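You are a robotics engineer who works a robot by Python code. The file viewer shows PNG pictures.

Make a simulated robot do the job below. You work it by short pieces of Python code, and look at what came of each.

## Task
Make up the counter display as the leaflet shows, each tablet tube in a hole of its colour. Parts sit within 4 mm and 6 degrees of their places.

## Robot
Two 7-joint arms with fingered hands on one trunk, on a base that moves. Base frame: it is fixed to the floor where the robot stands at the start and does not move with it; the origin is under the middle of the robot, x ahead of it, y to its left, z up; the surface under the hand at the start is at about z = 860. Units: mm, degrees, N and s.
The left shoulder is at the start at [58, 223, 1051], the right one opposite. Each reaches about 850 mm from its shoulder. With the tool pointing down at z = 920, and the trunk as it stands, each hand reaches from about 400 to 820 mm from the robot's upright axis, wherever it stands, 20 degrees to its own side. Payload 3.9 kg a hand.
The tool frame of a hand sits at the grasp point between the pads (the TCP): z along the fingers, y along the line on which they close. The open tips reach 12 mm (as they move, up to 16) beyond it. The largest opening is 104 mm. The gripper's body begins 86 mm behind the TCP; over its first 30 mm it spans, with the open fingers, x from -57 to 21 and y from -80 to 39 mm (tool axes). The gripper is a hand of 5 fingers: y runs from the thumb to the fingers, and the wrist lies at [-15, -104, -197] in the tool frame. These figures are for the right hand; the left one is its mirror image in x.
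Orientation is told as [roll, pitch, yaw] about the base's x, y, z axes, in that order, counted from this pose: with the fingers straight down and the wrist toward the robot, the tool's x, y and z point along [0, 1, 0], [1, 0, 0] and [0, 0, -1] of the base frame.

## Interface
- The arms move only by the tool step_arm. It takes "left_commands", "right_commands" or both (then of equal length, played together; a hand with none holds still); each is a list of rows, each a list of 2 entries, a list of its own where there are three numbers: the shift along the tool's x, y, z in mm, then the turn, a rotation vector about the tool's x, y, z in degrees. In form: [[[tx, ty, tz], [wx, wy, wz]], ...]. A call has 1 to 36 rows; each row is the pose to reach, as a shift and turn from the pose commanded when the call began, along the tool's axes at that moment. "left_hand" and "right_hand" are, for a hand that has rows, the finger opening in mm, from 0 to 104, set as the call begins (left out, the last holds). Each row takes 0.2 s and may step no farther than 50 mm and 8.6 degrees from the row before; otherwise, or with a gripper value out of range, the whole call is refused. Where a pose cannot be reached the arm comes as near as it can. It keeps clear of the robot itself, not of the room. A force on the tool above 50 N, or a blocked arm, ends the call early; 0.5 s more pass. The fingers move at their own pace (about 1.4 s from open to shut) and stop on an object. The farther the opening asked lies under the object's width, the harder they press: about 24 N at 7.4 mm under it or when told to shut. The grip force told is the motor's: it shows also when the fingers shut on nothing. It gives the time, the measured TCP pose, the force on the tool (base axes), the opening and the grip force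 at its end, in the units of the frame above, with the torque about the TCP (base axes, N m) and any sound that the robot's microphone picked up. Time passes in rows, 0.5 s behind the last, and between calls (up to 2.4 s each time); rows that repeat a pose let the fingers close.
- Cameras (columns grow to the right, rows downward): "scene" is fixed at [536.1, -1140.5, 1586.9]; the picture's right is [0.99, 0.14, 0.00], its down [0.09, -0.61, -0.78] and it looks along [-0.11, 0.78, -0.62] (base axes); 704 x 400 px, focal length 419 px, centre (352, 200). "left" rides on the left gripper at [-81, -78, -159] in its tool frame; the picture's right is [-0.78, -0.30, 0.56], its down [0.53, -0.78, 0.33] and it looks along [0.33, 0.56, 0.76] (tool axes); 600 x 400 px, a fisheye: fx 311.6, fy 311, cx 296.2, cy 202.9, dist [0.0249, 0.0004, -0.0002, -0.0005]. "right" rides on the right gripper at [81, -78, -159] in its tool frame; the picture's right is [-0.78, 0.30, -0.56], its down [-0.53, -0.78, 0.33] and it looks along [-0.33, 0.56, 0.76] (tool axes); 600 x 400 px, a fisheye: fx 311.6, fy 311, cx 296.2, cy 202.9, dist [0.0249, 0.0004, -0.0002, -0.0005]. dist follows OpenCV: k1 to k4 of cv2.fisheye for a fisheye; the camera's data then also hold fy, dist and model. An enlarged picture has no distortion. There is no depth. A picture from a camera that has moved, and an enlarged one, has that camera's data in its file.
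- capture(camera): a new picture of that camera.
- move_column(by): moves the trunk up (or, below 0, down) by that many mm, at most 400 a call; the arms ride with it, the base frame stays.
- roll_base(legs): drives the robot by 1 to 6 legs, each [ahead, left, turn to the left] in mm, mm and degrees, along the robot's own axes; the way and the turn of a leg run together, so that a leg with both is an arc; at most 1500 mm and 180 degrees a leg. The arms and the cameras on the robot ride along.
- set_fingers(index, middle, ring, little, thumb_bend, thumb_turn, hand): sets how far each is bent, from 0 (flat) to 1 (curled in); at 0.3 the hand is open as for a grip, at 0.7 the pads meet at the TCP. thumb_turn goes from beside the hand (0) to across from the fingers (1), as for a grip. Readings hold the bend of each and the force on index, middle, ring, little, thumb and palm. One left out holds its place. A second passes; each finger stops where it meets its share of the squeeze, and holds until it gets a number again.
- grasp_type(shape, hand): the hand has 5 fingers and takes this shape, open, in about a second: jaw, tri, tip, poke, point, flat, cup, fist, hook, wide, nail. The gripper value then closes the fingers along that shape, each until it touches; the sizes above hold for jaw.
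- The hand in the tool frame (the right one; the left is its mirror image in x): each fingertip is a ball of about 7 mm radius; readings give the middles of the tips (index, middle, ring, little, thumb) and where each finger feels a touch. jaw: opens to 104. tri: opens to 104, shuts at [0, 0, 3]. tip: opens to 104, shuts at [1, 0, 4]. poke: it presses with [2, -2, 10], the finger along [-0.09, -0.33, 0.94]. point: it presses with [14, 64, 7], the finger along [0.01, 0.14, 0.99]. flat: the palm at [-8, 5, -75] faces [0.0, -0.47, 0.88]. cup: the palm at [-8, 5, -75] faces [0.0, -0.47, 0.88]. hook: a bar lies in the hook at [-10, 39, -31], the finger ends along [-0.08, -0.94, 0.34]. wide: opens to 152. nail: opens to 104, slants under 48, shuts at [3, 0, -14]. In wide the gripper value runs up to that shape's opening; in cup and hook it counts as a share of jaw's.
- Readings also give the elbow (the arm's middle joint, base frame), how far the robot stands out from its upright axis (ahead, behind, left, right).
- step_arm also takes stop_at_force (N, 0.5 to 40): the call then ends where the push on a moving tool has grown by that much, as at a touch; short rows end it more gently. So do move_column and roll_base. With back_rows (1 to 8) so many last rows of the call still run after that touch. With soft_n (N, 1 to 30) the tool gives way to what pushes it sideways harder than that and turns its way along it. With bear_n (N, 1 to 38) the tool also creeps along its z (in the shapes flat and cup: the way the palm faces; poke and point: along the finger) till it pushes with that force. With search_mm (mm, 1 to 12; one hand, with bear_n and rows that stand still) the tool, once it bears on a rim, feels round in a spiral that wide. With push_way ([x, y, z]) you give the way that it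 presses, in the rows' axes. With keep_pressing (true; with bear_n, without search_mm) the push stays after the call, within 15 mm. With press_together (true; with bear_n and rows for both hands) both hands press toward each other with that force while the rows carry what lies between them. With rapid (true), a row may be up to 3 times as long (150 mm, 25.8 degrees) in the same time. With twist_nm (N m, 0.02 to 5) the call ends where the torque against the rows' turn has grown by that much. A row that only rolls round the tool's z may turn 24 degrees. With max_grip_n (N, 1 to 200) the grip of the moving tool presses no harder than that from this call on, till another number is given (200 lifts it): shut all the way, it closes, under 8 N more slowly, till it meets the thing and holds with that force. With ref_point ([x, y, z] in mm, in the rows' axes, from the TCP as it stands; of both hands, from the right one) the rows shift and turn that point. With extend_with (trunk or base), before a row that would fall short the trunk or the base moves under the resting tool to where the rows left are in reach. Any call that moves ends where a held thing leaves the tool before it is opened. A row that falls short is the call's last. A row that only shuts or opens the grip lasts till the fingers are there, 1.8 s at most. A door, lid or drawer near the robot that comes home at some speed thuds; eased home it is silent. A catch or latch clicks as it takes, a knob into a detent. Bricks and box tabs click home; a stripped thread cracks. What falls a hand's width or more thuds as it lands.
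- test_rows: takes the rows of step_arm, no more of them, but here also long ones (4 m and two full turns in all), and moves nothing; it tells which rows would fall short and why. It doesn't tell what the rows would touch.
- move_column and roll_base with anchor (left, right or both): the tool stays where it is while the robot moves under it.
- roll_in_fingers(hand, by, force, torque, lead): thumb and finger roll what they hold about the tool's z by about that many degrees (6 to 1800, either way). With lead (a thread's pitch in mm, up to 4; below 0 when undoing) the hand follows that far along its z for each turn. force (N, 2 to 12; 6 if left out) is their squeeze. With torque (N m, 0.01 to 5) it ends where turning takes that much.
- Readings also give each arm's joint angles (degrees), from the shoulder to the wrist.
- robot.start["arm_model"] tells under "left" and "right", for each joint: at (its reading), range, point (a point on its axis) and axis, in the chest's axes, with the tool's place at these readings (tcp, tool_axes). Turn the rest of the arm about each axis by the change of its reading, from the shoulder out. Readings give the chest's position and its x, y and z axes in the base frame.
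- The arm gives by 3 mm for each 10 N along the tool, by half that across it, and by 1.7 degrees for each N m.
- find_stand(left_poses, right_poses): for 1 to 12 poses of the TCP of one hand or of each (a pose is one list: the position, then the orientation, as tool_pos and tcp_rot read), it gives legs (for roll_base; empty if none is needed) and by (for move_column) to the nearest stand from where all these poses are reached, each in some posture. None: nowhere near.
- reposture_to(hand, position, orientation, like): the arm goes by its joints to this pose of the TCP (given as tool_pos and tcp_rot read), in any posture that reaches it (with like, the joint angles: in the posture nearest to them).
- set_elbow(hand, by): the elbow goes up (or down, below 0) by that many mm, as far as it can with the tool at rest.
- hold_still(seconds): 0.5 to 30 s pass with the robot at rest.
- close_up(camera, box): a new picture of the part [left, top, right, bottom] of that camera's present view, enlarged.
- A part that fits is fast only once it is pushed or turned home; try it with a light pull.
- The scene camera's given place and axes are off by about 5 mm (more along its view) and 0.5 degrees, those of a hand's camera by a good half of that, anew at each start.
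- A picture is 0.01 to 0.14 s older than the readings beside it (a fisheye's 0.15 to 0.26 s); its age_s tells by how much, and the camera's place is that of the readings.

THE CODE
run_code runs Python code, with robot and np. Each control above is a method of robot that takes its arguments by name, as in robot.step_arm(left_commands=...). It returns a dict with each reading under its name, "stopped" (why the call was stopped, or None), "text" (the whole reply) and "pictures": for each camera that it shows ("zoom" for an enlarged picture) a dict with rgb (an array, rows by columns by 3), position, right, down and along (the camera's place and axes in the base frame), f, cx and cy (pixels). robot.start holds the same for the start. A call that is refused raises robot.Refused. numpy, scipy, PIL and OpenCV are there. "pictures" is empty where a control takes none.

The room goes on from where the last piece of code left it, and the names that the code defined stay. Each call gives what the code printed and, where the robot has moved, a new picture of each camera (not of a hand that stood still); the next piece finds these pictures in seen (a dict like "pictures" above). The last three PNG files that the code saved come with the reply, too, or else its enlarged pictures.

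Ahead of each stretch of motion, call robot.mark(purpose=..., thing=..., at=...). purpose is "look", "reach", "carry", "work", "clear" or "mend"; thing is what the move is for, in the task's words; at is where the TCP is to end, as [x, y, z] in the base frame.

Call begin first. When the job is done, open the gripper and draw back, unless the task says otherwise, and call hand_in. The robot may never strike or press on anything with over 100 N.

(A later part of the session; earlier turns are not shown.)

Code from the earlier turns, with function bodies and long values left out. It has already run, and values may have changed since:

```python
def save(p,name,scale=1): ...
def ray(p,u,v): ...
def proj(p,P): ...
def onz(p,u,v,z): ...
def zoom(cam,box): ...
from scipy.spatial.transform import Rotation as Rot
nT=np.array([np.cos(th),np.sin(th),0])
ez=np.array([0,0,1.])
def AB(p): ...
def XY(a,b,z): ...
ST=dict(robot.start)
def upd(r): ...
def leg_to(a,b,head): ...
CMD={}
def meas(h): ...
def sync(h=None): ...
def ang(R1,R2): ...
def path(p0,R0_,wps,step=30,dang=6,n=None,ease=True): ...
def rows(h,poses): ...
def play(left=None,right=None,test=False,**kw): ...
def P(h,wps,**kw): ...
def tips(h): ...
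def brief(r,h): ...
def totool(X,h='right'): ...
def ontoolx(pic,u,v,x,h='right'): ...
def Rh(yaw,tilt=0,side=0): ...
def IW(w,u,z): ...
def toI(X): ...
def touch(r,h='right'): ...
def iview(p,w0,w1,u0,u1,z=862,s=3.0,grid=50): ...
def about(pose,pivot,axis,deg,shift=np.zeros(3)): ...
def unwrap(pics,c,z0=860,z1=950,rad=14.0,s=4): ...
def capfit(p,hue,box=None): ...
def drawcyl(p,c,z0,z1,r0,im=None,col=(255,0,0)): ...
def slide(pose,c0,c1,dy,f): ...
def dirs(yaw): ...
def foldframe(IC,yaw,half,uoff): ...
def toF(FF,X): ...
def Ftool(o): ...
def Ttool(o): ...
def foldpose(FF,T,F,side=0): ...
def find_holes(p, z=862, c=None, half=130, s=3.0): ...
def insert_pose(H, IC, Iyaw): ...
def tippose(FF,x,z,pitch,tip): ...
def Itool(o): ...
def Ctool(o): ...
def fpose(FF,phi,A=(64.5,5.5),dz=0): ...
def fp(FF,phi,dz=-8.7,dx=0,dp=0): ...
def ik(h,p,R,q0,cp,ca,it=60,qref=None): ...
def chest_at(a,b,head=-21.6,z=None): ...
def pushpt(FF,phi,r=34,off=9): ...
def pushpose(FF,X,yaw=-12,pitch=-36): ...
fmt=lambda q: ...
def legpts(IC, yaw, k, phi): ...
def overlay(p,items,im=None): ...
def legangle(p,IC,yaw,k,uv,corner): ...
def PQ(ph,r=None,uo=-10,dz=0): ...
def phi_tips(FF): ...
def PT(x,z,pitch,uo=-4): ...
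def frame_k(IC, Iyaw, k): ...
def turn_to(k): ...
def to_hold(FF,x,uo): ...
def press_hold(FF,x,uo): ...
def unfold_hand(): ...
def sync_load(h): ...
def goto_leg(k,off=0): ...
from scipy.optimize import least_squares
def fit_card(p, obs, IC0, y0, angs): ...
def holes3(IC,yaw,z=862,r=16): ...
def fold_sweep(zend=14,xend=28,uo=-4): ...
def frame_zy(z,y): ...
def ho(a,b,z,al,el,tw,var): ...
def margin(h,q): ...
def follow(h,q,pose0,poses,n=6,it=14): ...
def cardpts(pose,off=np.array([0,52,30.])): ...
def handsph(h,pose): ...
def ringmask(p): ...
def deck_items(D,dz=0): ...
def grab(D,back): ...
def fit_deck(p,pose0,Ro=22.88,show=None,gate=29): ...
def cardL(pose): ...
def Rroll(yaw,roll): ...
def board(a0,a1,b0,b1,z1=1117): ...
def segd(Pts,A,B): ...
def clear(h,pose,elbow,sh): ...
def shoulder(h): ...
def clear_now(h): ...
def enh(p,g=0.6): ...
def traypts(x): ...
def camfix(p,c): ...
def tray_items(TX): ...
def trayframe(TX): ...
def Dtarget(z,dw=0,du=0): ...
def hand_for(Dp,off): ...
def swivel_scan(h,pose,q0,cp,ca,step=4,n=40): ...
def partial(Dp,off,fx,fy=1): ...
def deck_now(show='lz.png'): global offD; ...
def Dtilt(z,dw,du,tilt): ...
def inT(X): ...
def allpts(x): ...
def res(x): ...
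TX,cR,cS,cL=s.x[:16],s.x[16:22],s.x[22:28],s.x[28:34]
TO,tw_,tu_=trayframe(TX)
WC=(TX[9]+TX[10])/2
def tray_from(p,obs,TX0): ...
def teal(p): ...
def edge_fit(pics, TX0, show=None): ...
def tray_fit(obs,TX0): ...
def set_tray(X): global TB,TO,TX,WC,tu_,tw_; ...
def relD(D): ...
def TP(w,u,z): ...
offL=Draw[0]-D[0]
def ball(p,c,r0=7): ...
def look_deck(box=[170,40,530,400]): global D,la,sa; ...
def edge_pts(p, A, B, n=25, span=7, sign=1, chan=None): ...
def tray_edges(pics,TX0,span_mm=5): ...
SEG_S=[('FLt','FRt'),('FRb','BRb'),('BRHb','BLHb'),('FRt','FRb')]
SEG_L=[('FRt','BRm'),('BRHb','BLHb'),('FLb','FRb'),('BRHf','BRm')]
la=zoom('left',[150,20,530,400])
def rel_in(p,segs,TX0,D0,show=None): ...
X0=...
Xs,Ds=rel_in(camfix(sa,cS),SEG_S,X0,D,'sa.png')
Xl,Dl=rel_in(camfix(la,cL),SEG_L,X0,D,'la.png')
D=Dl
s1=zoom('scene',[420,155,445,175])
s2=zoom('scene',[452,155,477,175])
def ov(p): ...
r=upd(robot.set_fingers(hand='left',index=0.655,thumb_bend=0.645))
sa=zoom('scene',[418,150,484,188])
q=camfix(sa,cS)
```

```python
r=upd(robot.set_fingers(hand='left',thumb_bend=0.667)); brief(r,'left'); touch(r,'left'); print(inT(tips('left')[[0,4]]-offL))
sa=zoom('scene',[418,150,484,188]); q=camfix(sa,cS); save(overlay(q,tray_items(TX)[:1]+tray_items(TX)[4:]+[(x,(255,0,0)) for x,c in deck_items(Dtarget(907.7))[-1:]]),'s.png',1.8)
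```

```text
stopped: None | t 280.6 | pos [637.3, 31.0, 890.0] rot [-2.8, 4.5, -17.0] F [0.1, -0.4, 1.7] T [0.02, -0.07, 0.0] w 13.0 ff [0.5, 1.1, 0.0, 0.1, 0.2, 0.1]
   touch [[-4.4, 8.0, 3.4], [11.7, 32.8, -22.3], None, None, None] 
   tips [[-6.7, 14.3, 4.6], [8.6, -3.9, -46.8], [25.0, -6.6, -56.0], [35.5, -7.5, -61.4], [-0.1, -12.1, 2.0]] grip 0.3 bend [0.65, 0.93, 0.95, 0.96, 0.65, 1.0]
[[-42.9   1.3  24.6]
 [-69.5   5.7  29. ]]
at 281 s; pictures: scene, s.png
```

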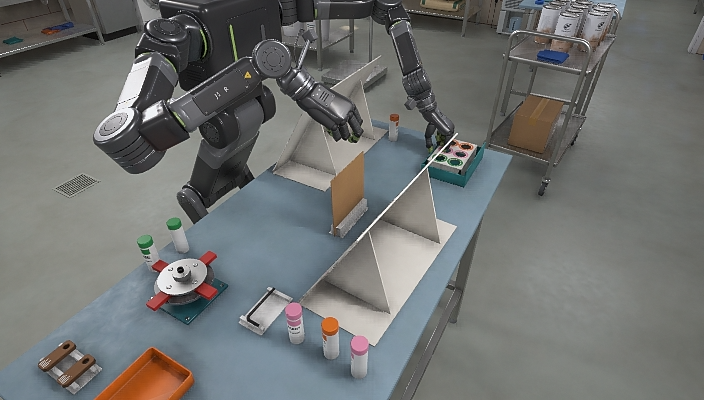

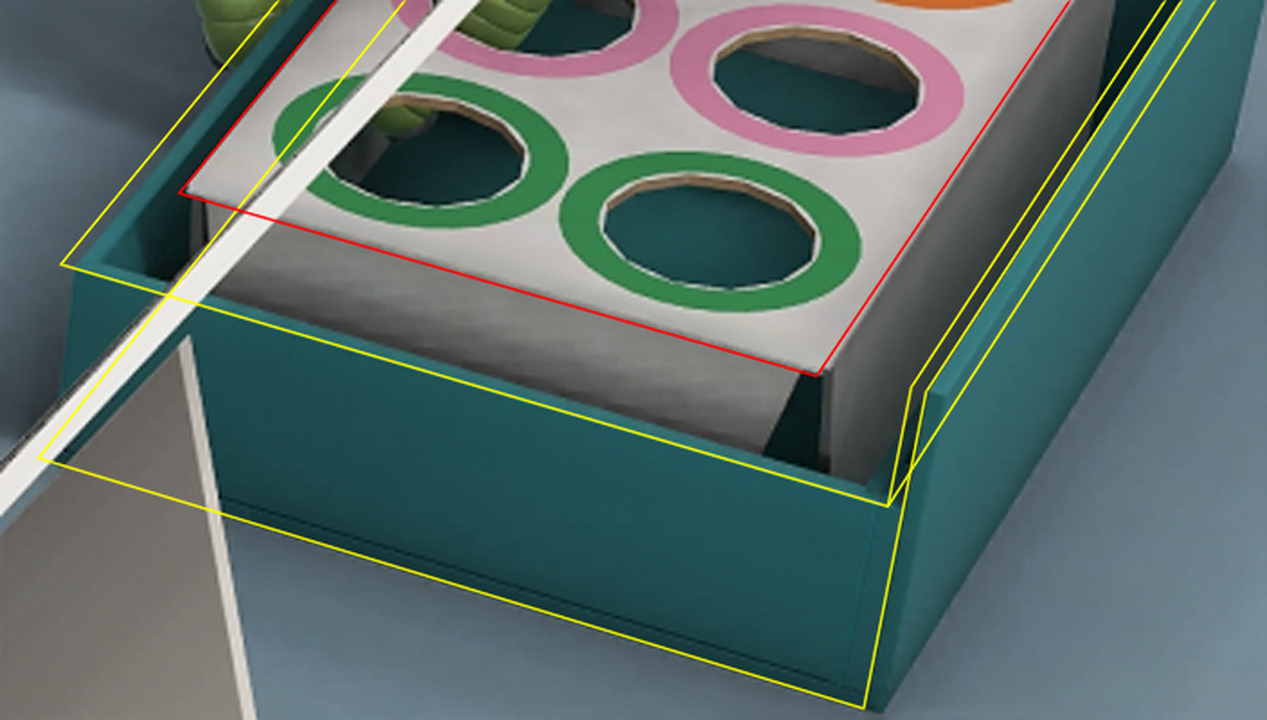

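```python
r=upd(robot.set_fingers(hand='left',index=0.575,thumb_bend=0.57)); touch(r,'left'); print(inT(tips('left')[[0,4]]-offL))
sync('left'); p,R=CMD['left']; robot.mark(purpose='clear',thing='insert in the tray',at=(p+ez*75).tolist())
ps=[(p+ez*d+tw_*min(7.5,max(0,d-2)*0.42),R) for d in(3,9,17,27,39,53,66,75,78,78)]
r=play(left=ps); brief(r,'left'); print(AB(r['left_elbow']),clear_now('left'))
sa=zoom('scene',[418,150,484,188]); q=camfix(sa,cS); save(overlay(q,tray_items(TX)[:1]+tray_items(TX)[4:]+[(x,(255,0,0)) for x,c in deck_items(Dtarget(907.7))[-1:]]),'s.png',1.8)
ra=zoom('right',[20,110,150,230]); q=camfix(ra,cR); save(overlay(q,tray_items(TX)[:1]+tray_items(TX)[4:]+[(x,(255,0,0)) for x,c in deck_items(Dtarget(907.7))[-1:]]),'r.png',1.6)
```

```text
touch [None, [11.8, 33.0, -21.2], None, None, None] 
   tips [[-5.1, 23.6, 4.2], [8.6, -3.9, -46.8], [25.0, -6.6, -56.0], [35.5, -7.5, -61.4], [1.2, -26.4, 2.9]] grip 0.3 bend [0.57, 0.93, 0.95, 0.96, 0.57, 1.0]
[[-34.1   3.7  24.2]
 [-84.2   5.7  29.1]]
stopped: None | t 284.0 | pos [642.3, 28.0, 967.4] rot [-2.6, 4.5, -17.0] F [-0.3, 0.0, 0.1] T [-0.01, 0.02, -0.02] w 35.4 ff [0.0, 0.0, 0.0, 0.0, 0.0, 0.0]
    ["left joints allow a turn about the tool's z of: [20.0, -130.0]"]
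[ 283.6  459.  1298.9] {'own': (145, 81, 127), 'mill': (583, 300, 223)}
at 284 s; pictures: scene, left, s.png, r.png
```

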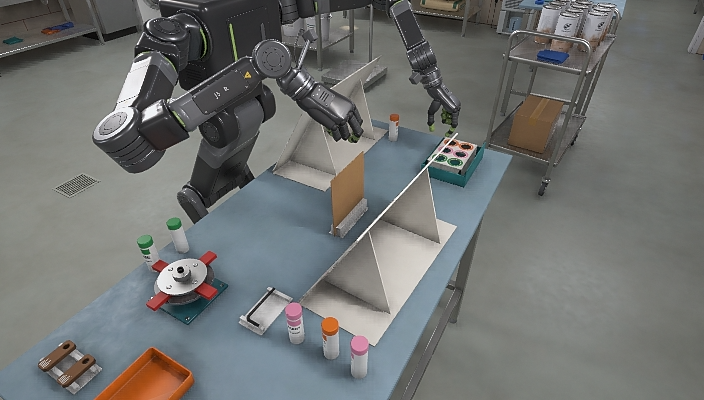

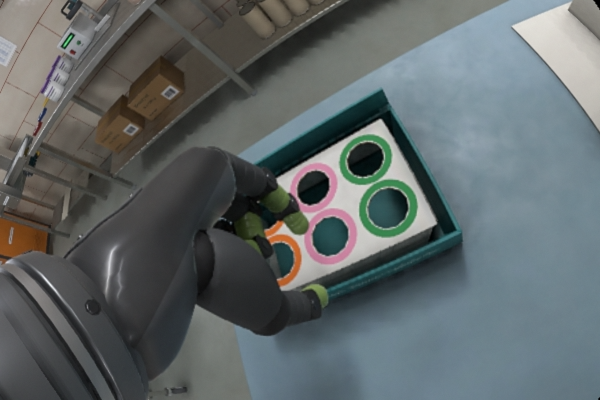

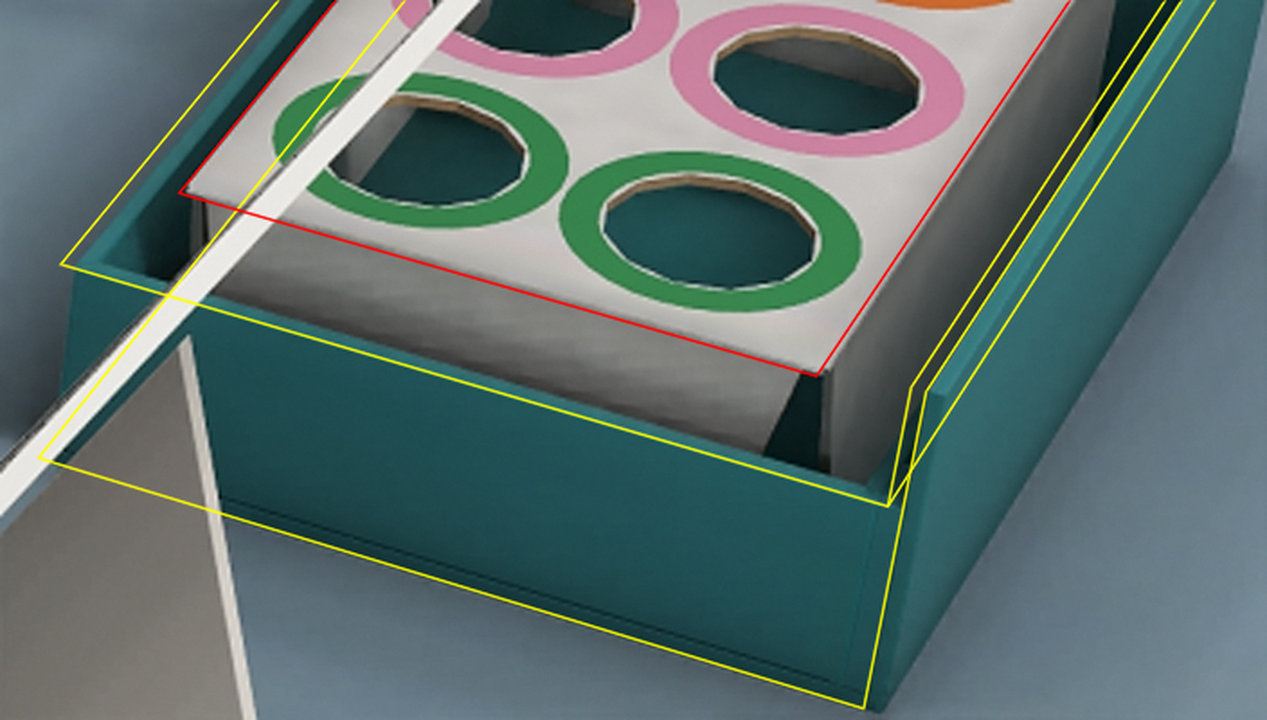

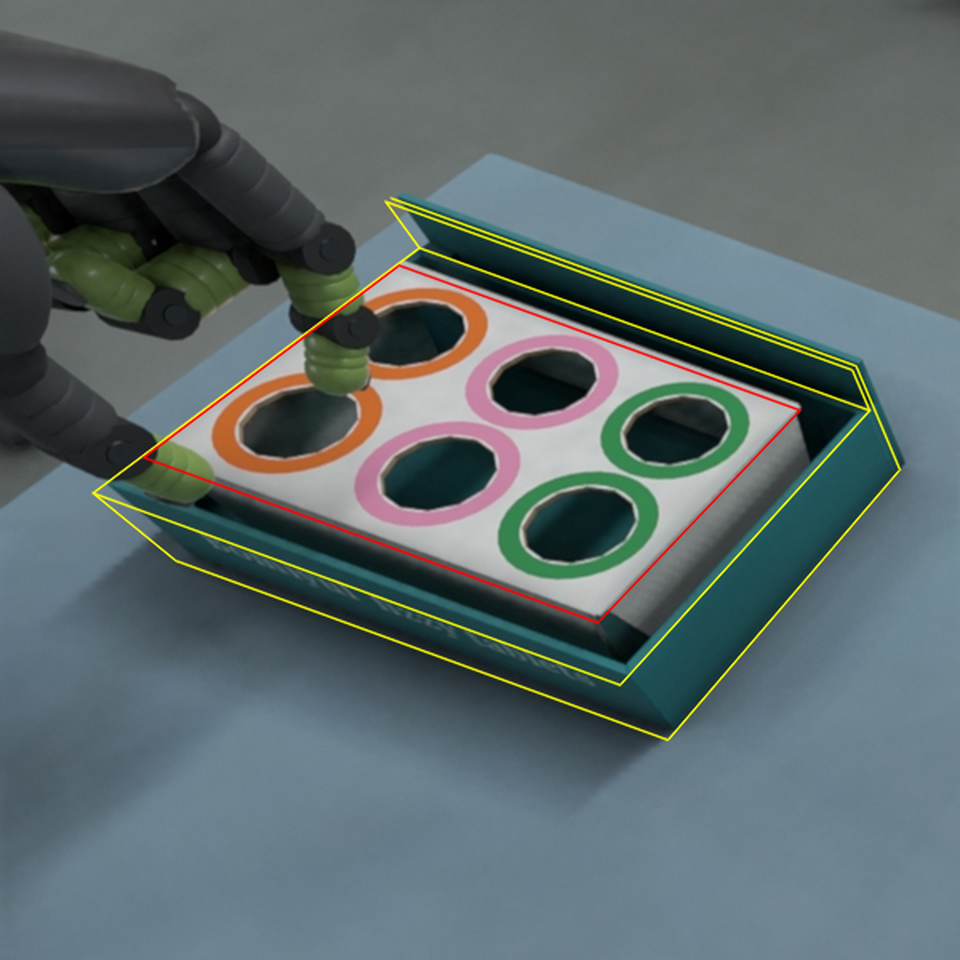

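```python
hr_=zoom('right',[150,230,340,400]); save(hr_,'hr.png',1.6); hs=zoom('scene',[305,140,395,245]); save(hs,'hs.png',1.5)
so=zoom('scene',[270,290,390,390]); save(so,'so.png',1.3)
```

```text
at 284 s; pictures: hr.png, hs.png, so.png
```

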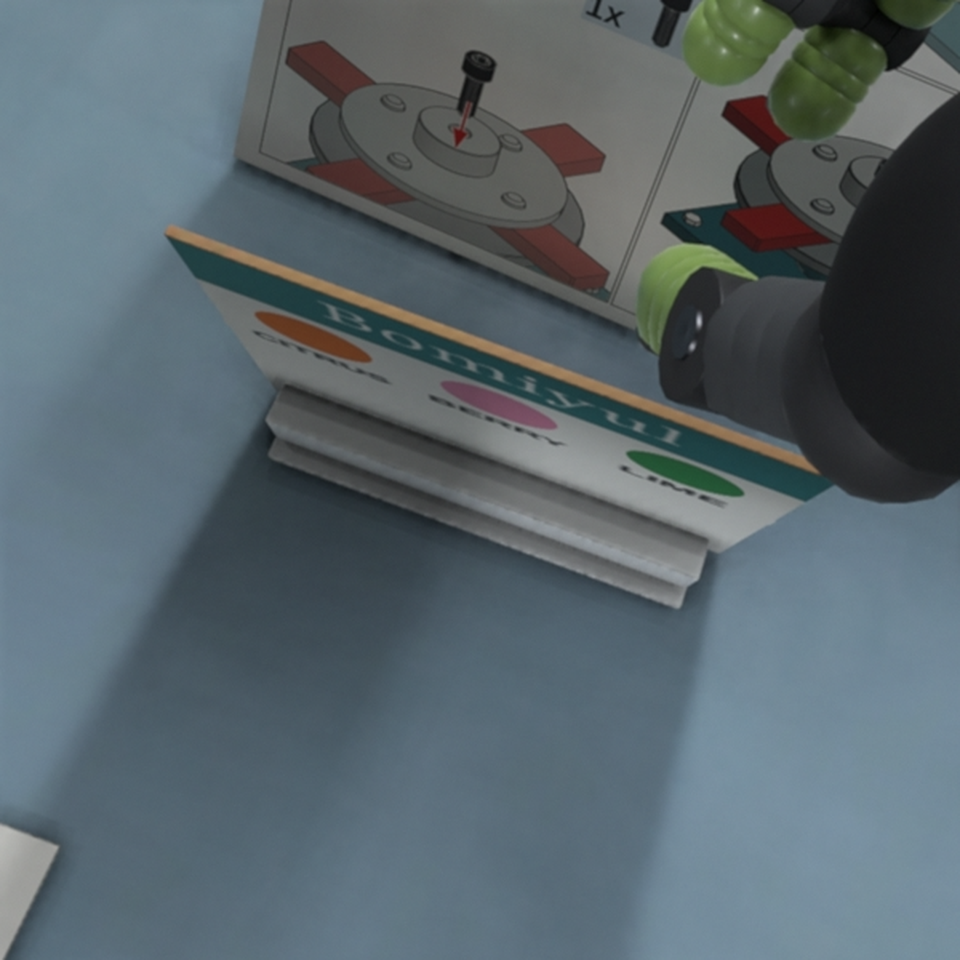

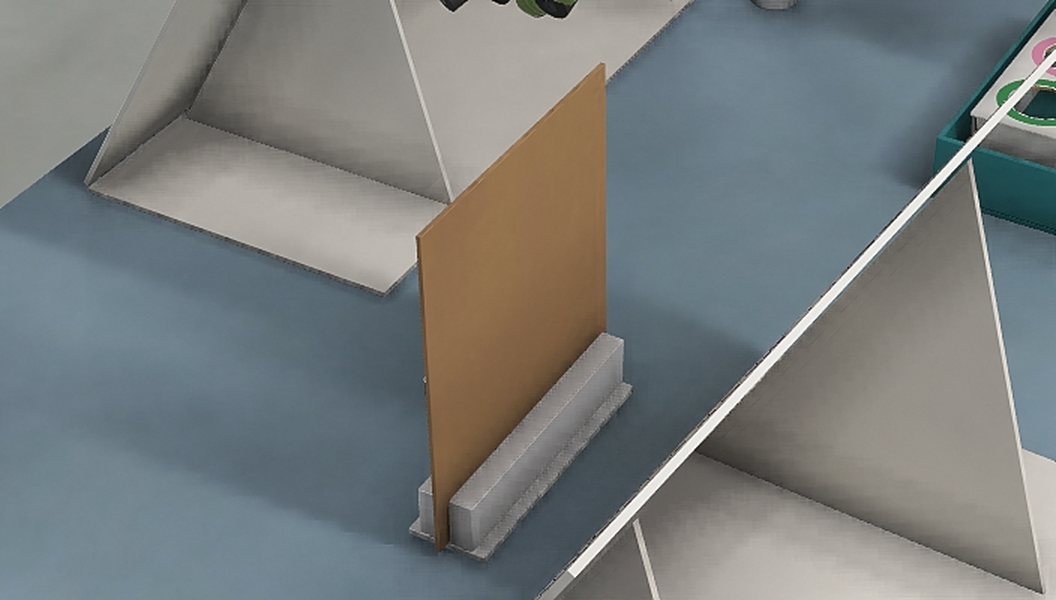

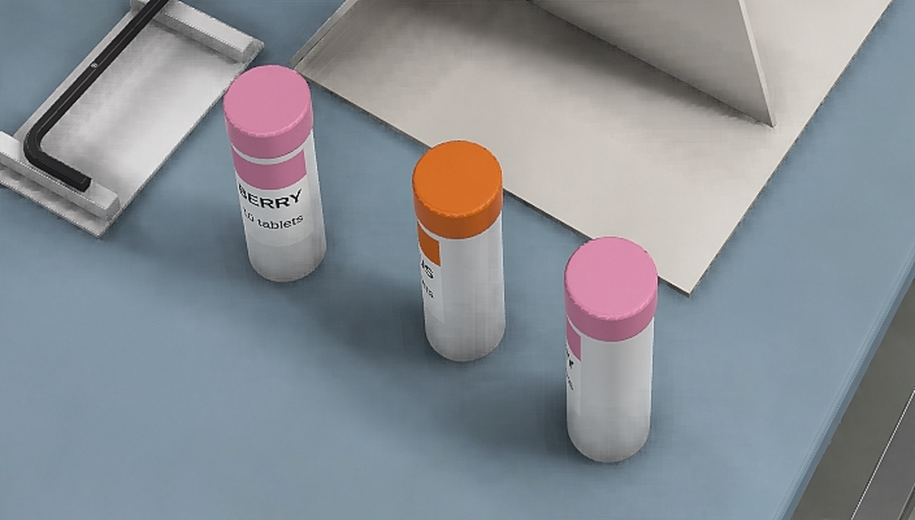

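```python
def hdrpts(x):
    cx,cy,zb,yaw,lean,W,Hh,th=x; w,u=dirs(yaw); up=ez*np.cos(np.radians(lean))+w*np.sin(np.radians(lean)); o=np.array([cx,cy,zb])
    return {a_+b_+c_:o+u*W/2*su+up*Hh*sz+w*th/2*sw for a_,sz in(('T',1),('B',0)) for b_,su in(('L',1),('R',-1)) for c_,sw in(('f',-1),('b',1))}
R_=hr_; S_=camfix(hs,cS)
ob=[(R_,'TLf',166/1.6,234/1.6),(R_,'TLb',170/1.6,226/1.6),(R_,'BRf',718/1.6,552/1.6),(S_,'TLf',600/1.5,63/1.5),(S_,'TLb',605/1.5,64/1.5),(S_,'TRf',416/1.5,237/1.5),(S_,'TRb',422/1.5,239/1.5),(S_,'BRf',437/1.5,551/1.5)]
ln=[(R_,'TLf','TRf',815/1.6,473/1.6),(R_,'TLb','TRb',810/1.6,460/1.6),(R_,'TRf','BRf',833/1.6,487/1.6),(R_,'TLf','BLf',275/1.6,385/1.6),(S_,'TLb','BLb',606/1.5,330/1.5)]
def res(x):
    Hp=hdrpts(x[:8]); o=[]
    def cam(p): return camfix(p,np.r_[x[8:11],0,0,0]) if p is S_ else p
    for p,k,u,v in ob: p=cam(p); o+=list((proj(p,Hp[k])-[u,v])/p['f']*np.linalg.norm(Hp[k]-p['position']))
    for p,k1,k2,u,v in ln:
        p=cam(p); nn=np.cross(Hp[k1]-p['position'],Hp[k2]-p['position']); nn/=np.linalg.norm(nn); o.append(ray(p,u,v)[1]@nn*np.linalg.norm(Hp[k1]-p['position']))
    return np.r_[o,x[8:11]*0.15,(x[2]-862.5)*0.3]
s=least_squares(res,[407,-308,862,-21.6,0,158,168,2.5,0,0,0]); HX=s.x[:8]; print(s.x.round(1),np.abs(s.fun).max().round(2)); Hp=hdrpts(HX)
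HT=(Hp['TLf']+Hp['TRb'])/2; print('top centre',HT,AB(HT))
So=camfix(so,cS); TUB={}
for k,(u,v) in dict(pink1=(268,101),orange2=(457,176),pink2=(611,277)).items(): TUB[k]=onz(So,u/1.3,v/1.3,951.5); print(k,TUB[k],AB(TUB[k]))
sg=zoom('scene',[125,205,205,285]); save(sg,'sg.png'); s1=zoom('scene',[375,105,415,150]); save(s1,'s1.png')
```

```text
[ 412.1 -305.1  863.   -21.8   -1.3  153.3  169.5    2.1    1.3   -0.7
   -0.3] 0.52
top centre [ 408.4 -303.7 1032.4] [ 491.5 -132.  1032.4]
pink1 [ 360.6 -673.9  951.5] [ 583.3 -493.9  951.5]
orange2 [ 433.1 -695.6  951.5] [ 658.8 -487.3  951.5]
pink2 [ 490.8 -727.4  951.5] [ 724.1 -495.6  951.5]
at 284 s; pictures: sg.png, s1.png
```

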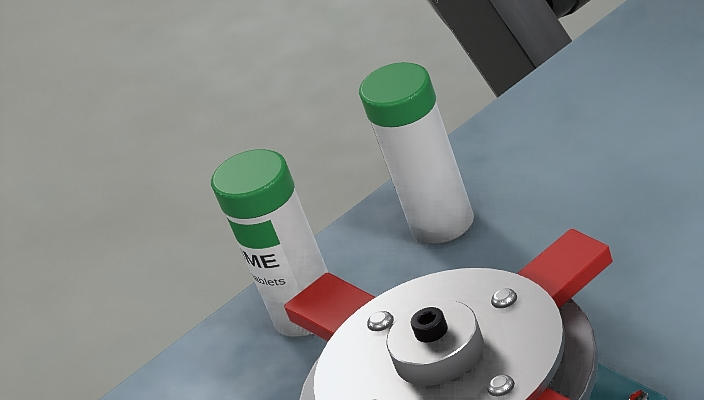

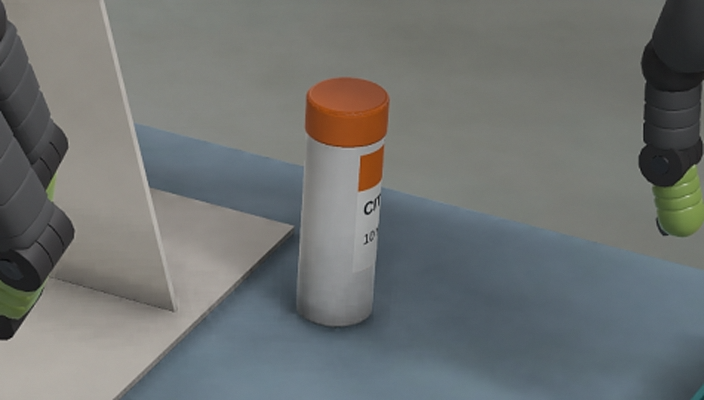

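```python
Sg=camfix(sg,cS); TUB['green1']=onz(Sg,394,82,951.5); TUB['green2']=onz(Sg,249,172,951.5); TUB['orange1']=onz(camfix(s1,cS),347,96,951.5)
for k in('green1','green2','orange1'): print(k,TUB[k],AB(TUB[k]))
def Rlean(rel,lean):   # hand yaw relative to the table, leaning toward its index side
    R=Rh(-21.6+rel); return R@Rot.from_rotvec([0,-np.radians(lean),0]).as_matrix()
print('wrist for rel90 lean18',AB(Rlean(90,18)@np.array([-15,-104,-197.])),'cam',AB(Rlean(90,18)@np.array([81,-78,-159.])))
poses={'slot10':(TP(67.7,0,1012),Rroll(-22,10)),'slot25':(TP(67.7,0,1012),Rroll(-22,25)),'RL':(TP(23,52,950),Rlean(88,18)),'RR':(TP(23,-52,950),Rlean(88,18)),'FL':(TP(-25,52,950),Rlean(90,0)),
 'o1':(TUB['orange1']-ez*4,Rlean(125,0)),'p2':(TUB['pink2']-ez*4,Rlean(45,0)),'p2l':(TUB['pink2']-ez*4,Rlean(45,18)),'o2':(TUB['orange2']-ez*4,Rlean(50,18)),'p1':(TUB['pink1']-ez*4,Rlean(50,18)),'g1':(TUB['green1']-ez*4,Rlean(60,18)),'g2':(TUB['green2']-ez*4,Rlean(60,0))}
for head in(15,25):
    c_,A_=chest_at(31,11,head); print('heading',head)
    for k,pp in poses.items():
        q,e,pts=ik('right',*pp,np.array([80,45,-90,70,80,-50,30.]),c_,A_,it=60)
        L=swivel_scan('right',pp,q,c_,A_,step=12,n=8)
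        print('  ',k,round(e),q.round(),'m',round(margin('right',q)),AB(pts[3]).round(),clear('right',pp,pts[3],pts[1]),'| z/clear',[(int(AB(p_[3])[2]),min(min(v[:2]) for v in clear('right',pp,p_[3],p_[1]).values())) for q_,p_ in L[::4]])
```

```text
green1 [  20.7 -469.3  951.5] [ 192.  -428.7  951.5]
green2 [ -14.2 -535.5  951.5] [ 184.  -503.1  951.5]
orange1 [496.8 138.8 951.5] [410.8 311.9 951.5]
wrist for rel90 lean18 [ -46.6 -104.   192. ] cam [-126.2  -78.   126.2]
heading 15
   slot10 0 [ 77.  24. -76.  59.  42. -71.  79.] m 44 [ 481.  -72. 1205.] {'own': (65, 124, 236), 'mill': (164, 138, 186)} | z/clear [(1338, 129), (1273, 102), (1198, 61), (1133, 9), (1100, -33)]
   slot25 0 [ 69.  32. -69.  69.  38. -62.  87.] m 53 [ 483. -121. 1176.] {'own': (63, 122, 231), 'mill': (147, 109, 151)} | z/clear [(1327, 130), (1247, 100), (1164, 57), (1094, -4), (1065, -56)]
   RL 0 [ 69.  20. -69.  51.  67. -47. -30.] m 43 [ 465.  -60. 1163.] {'own': (35, 92, 183), 'mill': (155, 119, 183)} | z/clear [(1271, 97), (1219, 70), (1155, 29), (1104, -19), (1088, -50)]
   RR 0 [ 64.  40. -70.  74.  68. -47. -25.] m 63 [ 481. -173. 1162.] {'own': (78, 136, 183), 'mill': (142, 68, 91)} | z/clear [(1301, 83), (1229, 73), (1150, 68), (1075, 24), (1035, -39)]
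   FL 0 [ 68.  18. -62.  46.  82. -58. -37.] m 41 [ 460.  -48. 1160.] {'own': (30, 86, 179), 'mill': (158, 118, 178)} | z/clear [(1255, 88), (1208, 62), (1154, 26), (1115, -11), (1106, -35)]
   o1 0 [ 63.  20. -70.  77.  87. -64. -42.] m 43 [ 456.  -67. 1136.] {'own': (18, 76, 37), 'mill': (149, 153, 265)} | z/clear [(1291, 104), (1218, 70), (1130, 14), (1057, -53), (1029, -51)]
   p2 30 [ 45.  73. -17.   3.  97. -78. -91.] m 1 [ 426. -358. 1214.] {'own': (161, 272, 488), 'mill': (215, 80, 58)} | z/clear [(1216, 81)]
   p2l 0 [  83.   94. -122.   44.  163.  -41.  -98.] m 1 [ 363. -426. 1261.] {'own': (179, 338, 446), 'mill': (294, 73, 29)} | z/clear [(1242, 73), (1261, 73)]
   o2 0 [ 124.  117. -123.   64.  108.  -52.  -80.] m 24 [ 266. -462. 1187.] {'own': (180, 356, 418), 'mill': (338, 110, 2)} | z/clear [(1288, 110), (1238, 110), (1162, 110), (1086, 110)]
   p1 0 [ 114.  130. -114.   79.  106.  -52.  -78.] m 17 [ 189. -475. 1184.] {'own': (180, 383, 399), 'mill': (403, 167, 7)} | z/clear [(1312, 167), (1250, 167), (1155, 167), (1061, 167)]
   g1 99 [  34.  127. -147.  118.   59.   65.  -42.] m 0 [ 236. -446. 1417.] {'own': (180, 413, 310), 'mill': (462, 465, 314)} | z/clear [(1284, 180), (1272, 179)]
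   g2 10 [  52.  141. -147.   94.   12.   59.   17.] m 0 [ 133. -454. 1410.] {'own': (180, 467, 390), 'mill': (462, 453, 314)} | z/clear [(1408, 180)]
heading 25
   slot10 0 [ 75.  41. -77.  73.  43. -75.  86.] m 40 [ 518.  -85. 1208.] {'own': (73, 158, 236), 'mill': (135, 119, 186)} | z/clear [(1357, 128), (1282, 105), (1202, 71), (1125, 23), (1073, -28)]
   slot25 0 [ 65.  48. -67.  81.  38. -64.  94.] m 51 [ 514. -132. 1180.] {'own': (71, 155, 231), 'mill': (123, 97, 151)} | z/clear [(1327, 123), (1247, 99), (1168, 65), (1088, 12), (1040, -53)]
   RL 0 [ 65.  38. -69.  67.  64. -47. -19.] m 61 [ 505.  -79. 1165.] {'own': (50, 131, 183), 'mill': (123, 98, 183)} | z/clear [(1297, 107), (1229, 81), (1154, 44), (1085, -8), (1051, -52)]
   RR 0 [ 60.  56. -70.  85.  67. -44. -16.] m 59 [ 510. -183. 1179.] {'own': (85, 165, 183), 'mill': (126, 64, 91)} | z/clear [(1310, 79), (1238, 69), (1168, 63), (1087, 41), (1022, -19)]
   FL 0 [ 64.  36. -63.  63.  82. -56. -26.] m 59 [ 501.  -72. 1157.] {'own': (44, 125, 179), 'mill': (122, 94, 178)} | z/clear [(1275, 99), (1216, 75), (1148, 38), (1088, -10), (1063, -46)]
   o1 0 [ 61.  35. -69.  88.  86. -61. -35.] m 54 [ 493.  -68. 1140.] {'own': (33, 104, 37), 'mill': (120, 128, 265)} | z/clear [(1298, 104), (1221, 76), (1131, 28), (1049, -37), (1007, -54)]
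   p2 18 [ 142.  104. -140.   15.  127.  -74.  -90.] m 7 [ 413. -373. 1210.] {'own': (142, 281, 488), 'mill': (224, 84, 58)} | z/clear [(1209, 84)]
   p2l 0 [ 134.  120. -113.   46.   96.  -60.  -83.] m 27 [ 345. -405. 1163.] {'own': (146, 292, 446), 'mill': (257, 73, 29)} | z/clear [(1258, 73), (1208, 73), (1147, 73), (1106, 72)]
   o2 0 [ 122.  131. -107.   64.  100.  -61.  -82.] m 16 [ 273. -431. 1158.] {'own': (151, 321, 418), 'mill': (316, 110, 2)} | z/clear [(1285, 110), (1220, 110), (1134, 110), (1069, 110)]
   p1 0 [ 111.  143. -106.   78.  106.  -56.  -83.] m 4 [ 196. -446. 1176.] {'own': (152, 356, 399), 'mill': (391, 167, 7)} | z/clear [(1300, 153), (1224, 152), (1121, 152), (1043, 135)]
   g1 156 [  51.  147. -147.  115.   35.   54.  -25.] m 0 [ 186. -420. 1428.] {'own': (153, 414, 310), 'mill': (438, 465, 314)} | z/clear [(1427, 153)]
   g2 92 [  61.  147. -147.   88.    5.   63.   20.] m 0 [ 169. -437. 1388.] {'own': (153, 435, 390), 'mill': (438, 453, 314)} | z/clear [(1387, 153)]
at 284 s; pictures: none, as the robot has not moved
```

```python
st=camfix(zoom('scene',[160,100,310,225]),cS)
x_,y_,h_=ST['robot x, y, heading']; wv,uv_=dirs(h_); O=np.array([x_,y_,0])
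it=[(np.array([XY(146,b,860) for b in(-300,300)]),(255,255,0))]
for z in(860,):
    for W,col in((60,(255,0,0)),(85,(0,255,0)),(110,(0,200,255))):
        it.append((np.array([O+wv*f+uv_*u+ez*z for f,u in((-150,-W),(0,-W),(0,W),(-150,W))]),col))
save(overlay(st,it),'st.png',1.8)
```

```text
at 284 s; pictures: st.png
```

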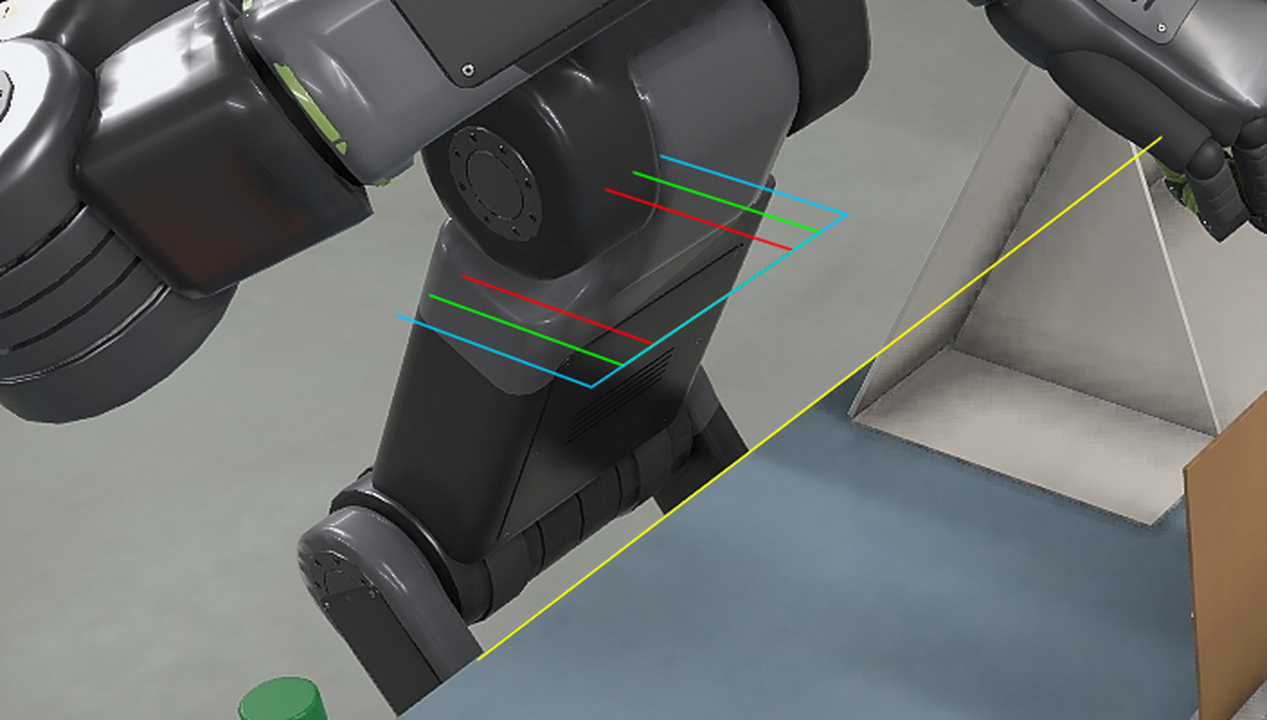

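```python
Rhd=Rroll(HX[3],10); gH=(HT-ez*21,Rhd); preH=(HT+ez*22,Rhd)
robot.mark(purpose='reach',thing='header card',at=gH[0].tolist())
r=upd(robot.grasp_type(shape='tri',hand='right')); touch(r)
sync('right'); psR=P('right',[preH],step=22,dang=5); psR+=[preH]
pl,Rl=CMD['left']; psL=path(pl,Rl,[(pl+ez*110-nT*10,Rl)],n=len(psR))
t=play(left=psL,right=psR,test=True); print(len(psR),t.split('\n')[0])
if t.startswith('every'):
    r=play(left=psL,right=psR,right_hand=30,max_grip_n=200); brief(r,'right'); touch(r); print(AB(r['right_elbow']),r['right_joint angles'],clear_now('right'),clear_now('left'),AB(r['left_elbow']))
    hr_=zoom('right',[120,130,390,400]); Hp=hdrpts(HX)
    def hdr_items(Hp): return [(np.array([Hp[k] for k in('TLf','TRf','BRf','BLf','TLf','TLb','TRb')]),(255,0,0))]
    save(overlay(hr_,hdr_items(Hp)),'hr.png',1.6)
```

```text
touch None 
   tips [[7.7, 54.3, 4.3], [-8.4, 58.1, 3.6], [-24.8, -6.8, -54.6], [-35.8, -7.9, -61.8], [0.0, -58.5, 1.5]] grip 0.1 bend [0.33, 0.31, 0.95, 0.96, 0.31, 0.98]
7 every row is in reach
stopped: None | t 287.5 | pos [407.8, -305.0, 1053.8] rot [9.8, -0.4, -21.9] F [-0.3, -0.2, -0.2] T [0.02, 0.02, 0.01] w 29.6 ff [0.0, 0.0, 0.0, 0.0, 0.0, 0.0]
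    ["left joints allow a turn about the tool's z of: [130.0, -140.0]", "right joints allow a turn about the tool's z of: [110.0, -220.0]"]
   touch None 
   tips [[7.5, 21.8, 3.6], [-8.2, 21.9, 4.2], [-24.8, -6.8, -54.6], [-36.2, -8.6, -62.1], [-0.6, -22.6, 3.2]] grip 0.0 bend [0.58, 0.59, 0.95, 0.96, 0.59, 1.0]
[ 248.4 -442.  1167.1] [61.8, 47.7, -60.5, 121.1, 47.1, -82.2, 67.7] {'own': (273, 130, 111), 'mill': (341, 274, 98)} {'own': (188, 150, 177), 'mill': (608, 344, 270)} [ 262.8  472.4 1347.8]
at 288 s; pictures: scene, right, left, hr.png
```

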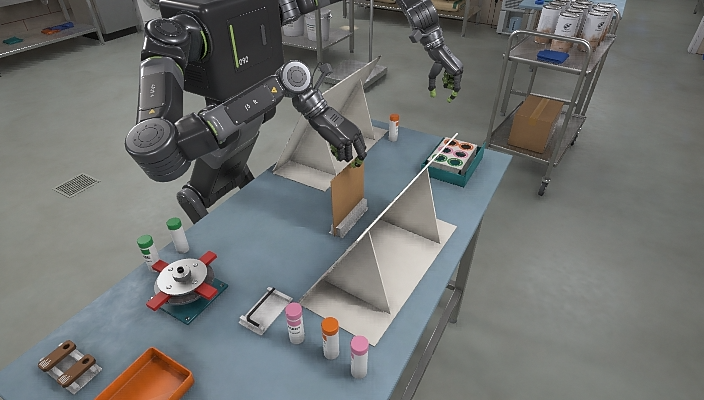

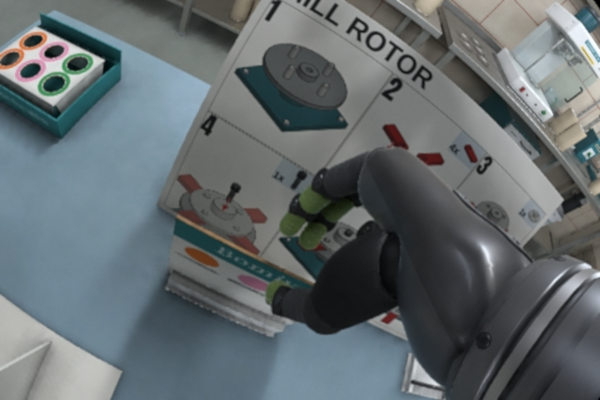

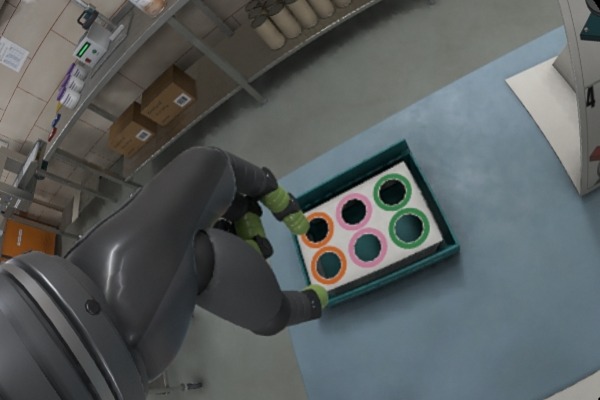

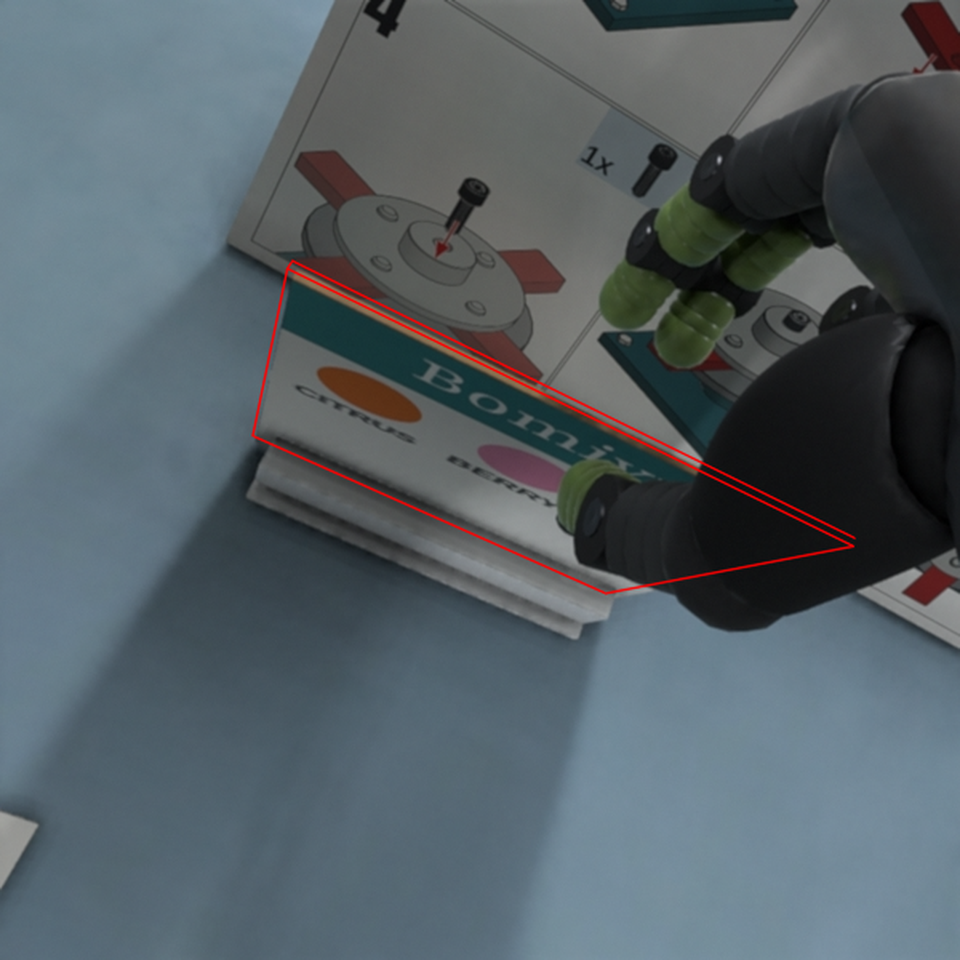

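```python
lt=zoom('left',[270,125,480,325]); save(lt,'lt.png',1.6)
wv,uv_=dirs(HX[3]); gH=(HT-ez*21+uv_*0.5-wv*0.5,Rhd)
r=play(right=P('right',[gH],n=4)); brief(r,'right')
r=play(right=[CMD['right']],right_hand=0,max_grip_n=10); brief(r,'right'); touch(r)
```

```text
stopped: None | t 288.7 | pos [408.0, -304.1, 1010.4] rot [9.8, -0.4, -21.9] F [-0.1, 0.3, 0.5] T [0.0, 0.0, -0.01] w 29.6 ff [0.0, 0.1, 0.0, 0.0, 0.1, 0.1]
    ["right joints allow a turn about the tool's z of: [110.0, -220.0]"]
stopped: None | t 290.7 | pos [408.1, -303.9, 1010.6] rot [9.8, -0.4, -21.9] F [0.9, -0.7, 0.1] T [-0.01, -0.04, 0.01] w 0.0 ff [4.1, 4.6, 0.0, 0.1, 8.6, 0.1]
    ["right joints allow a turn about the tool's z of: [110.0, -220.0]"]
   touch [[8.5, 1.4, 4.2], [-9.0, 1.5, 4.0], None, None, [0.3, -0.5, 3.8]] 
   tips [[9.2, 5.2, 3.8], [-9.1, 6.2, 4.4], [-25.2, -6.7, -59.2], [-34.4, -7.8, -66.4], [0.8, -7.1, 3.0]] grip 9.8 bend [0.7, 0.7, 0.98, 1.0, 0.71, 1.0]
at 291 s; pictures: scene, right, lt.png
```

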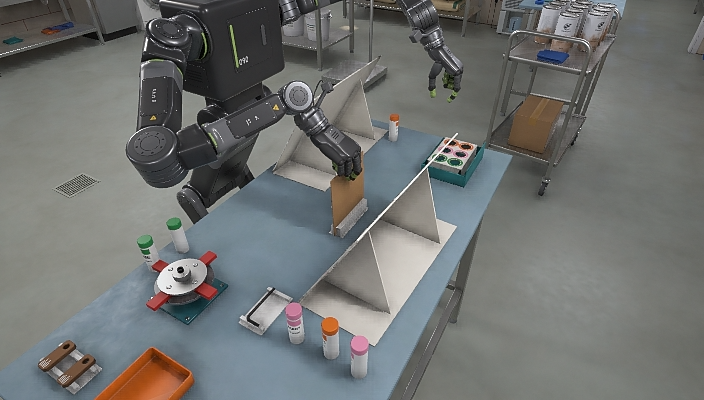

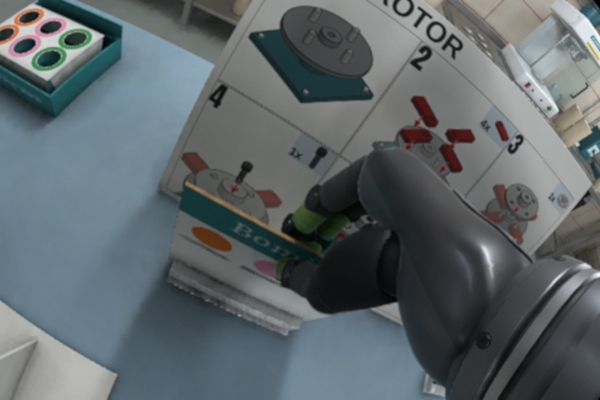

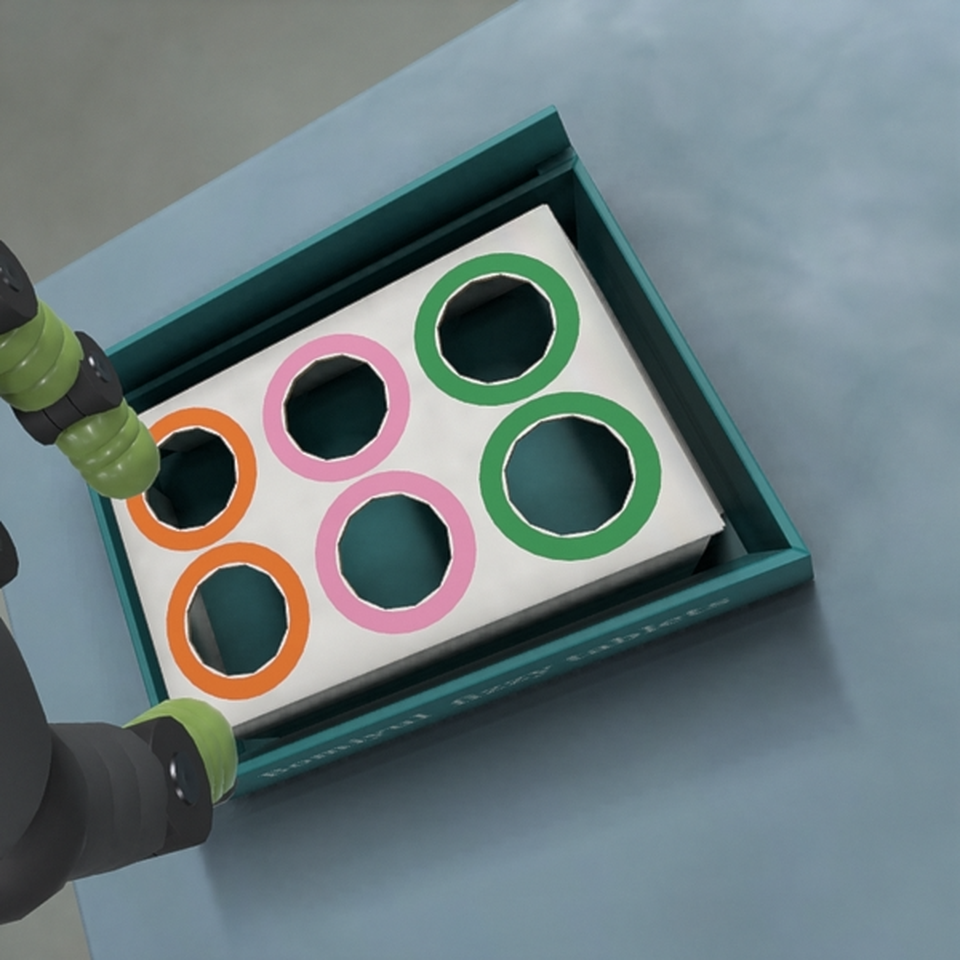

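```python
set_tray(tray_fit([(camfix(lt,cL),k,u/1.6,v/1.6) for k,u,v in[('FRt',810,552),('FRb',814,580),('BRHb',552,105),('BRm',572,146),('FRi',795,548)]],TX)); D,_,e=fit_deck(camfix(lt,cL),D); print(relD(D))
p,R=CMD['right']; robot.mark(purpose='carry',thing='header card to the slot of the tray',at=TP(67.7,0,1012).tolist())
ps=[(p+ez*d,R) for d in(3,9,18,29,42,60,82,104,122,134,140,140)]
r=play(right=ps); brief(r,'right'); touch(r); print(AB(r['right_elbow']),clear_now('right'))
hr_=zoom('right',[120,150,370,400]); hs=zoom('scene',[300,100,400,245]); save(hr_,'hr.png',1.6); save(hs,'hs.png',1.5)
```

```text
tray [694.3   1.5 -21.7] max res mm 0.98
(array([-2. ,  1.6, 51. ]), array([-0.3,  0.4, -0.1]))
stopped: None | t 293.4 | pos [406.8, -303.1, 1150.8] rot [9.8, -0.4, -21.9] F [0.4, 0.5, 0.8] T [0.01, 0.02, 0.02] w 0.0 ff [4.5, 4.5, 0.1, 0.0, 8.8, 0.0]
    ["right joints allow a turn about the tool's z of: [140.0, -210.0]"]
   touch [[9.1, 1.5, 4.3], [-9.8, 1.3, 2.9], None, None, [0.6, -0.6, 3.3]] 
   tips [[9.2, 5.2, 3.8], [-9.1, 6.2, 4.4], [-25.1, -5.4, -65.3], [-37.4, -6.3, -70.6], [-0.6, -6.0, 3.0]] grip 9.5 bend [0.7, 0.7, 1.0, 1.0, 0.71, 1.0]
[ 273.2 -432.3 1212.1] {'own': (270, 205, 139), 'mill': (344, 327, 150)}
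at 293 s; pictures: scene, right, hr.png, hs.png
```

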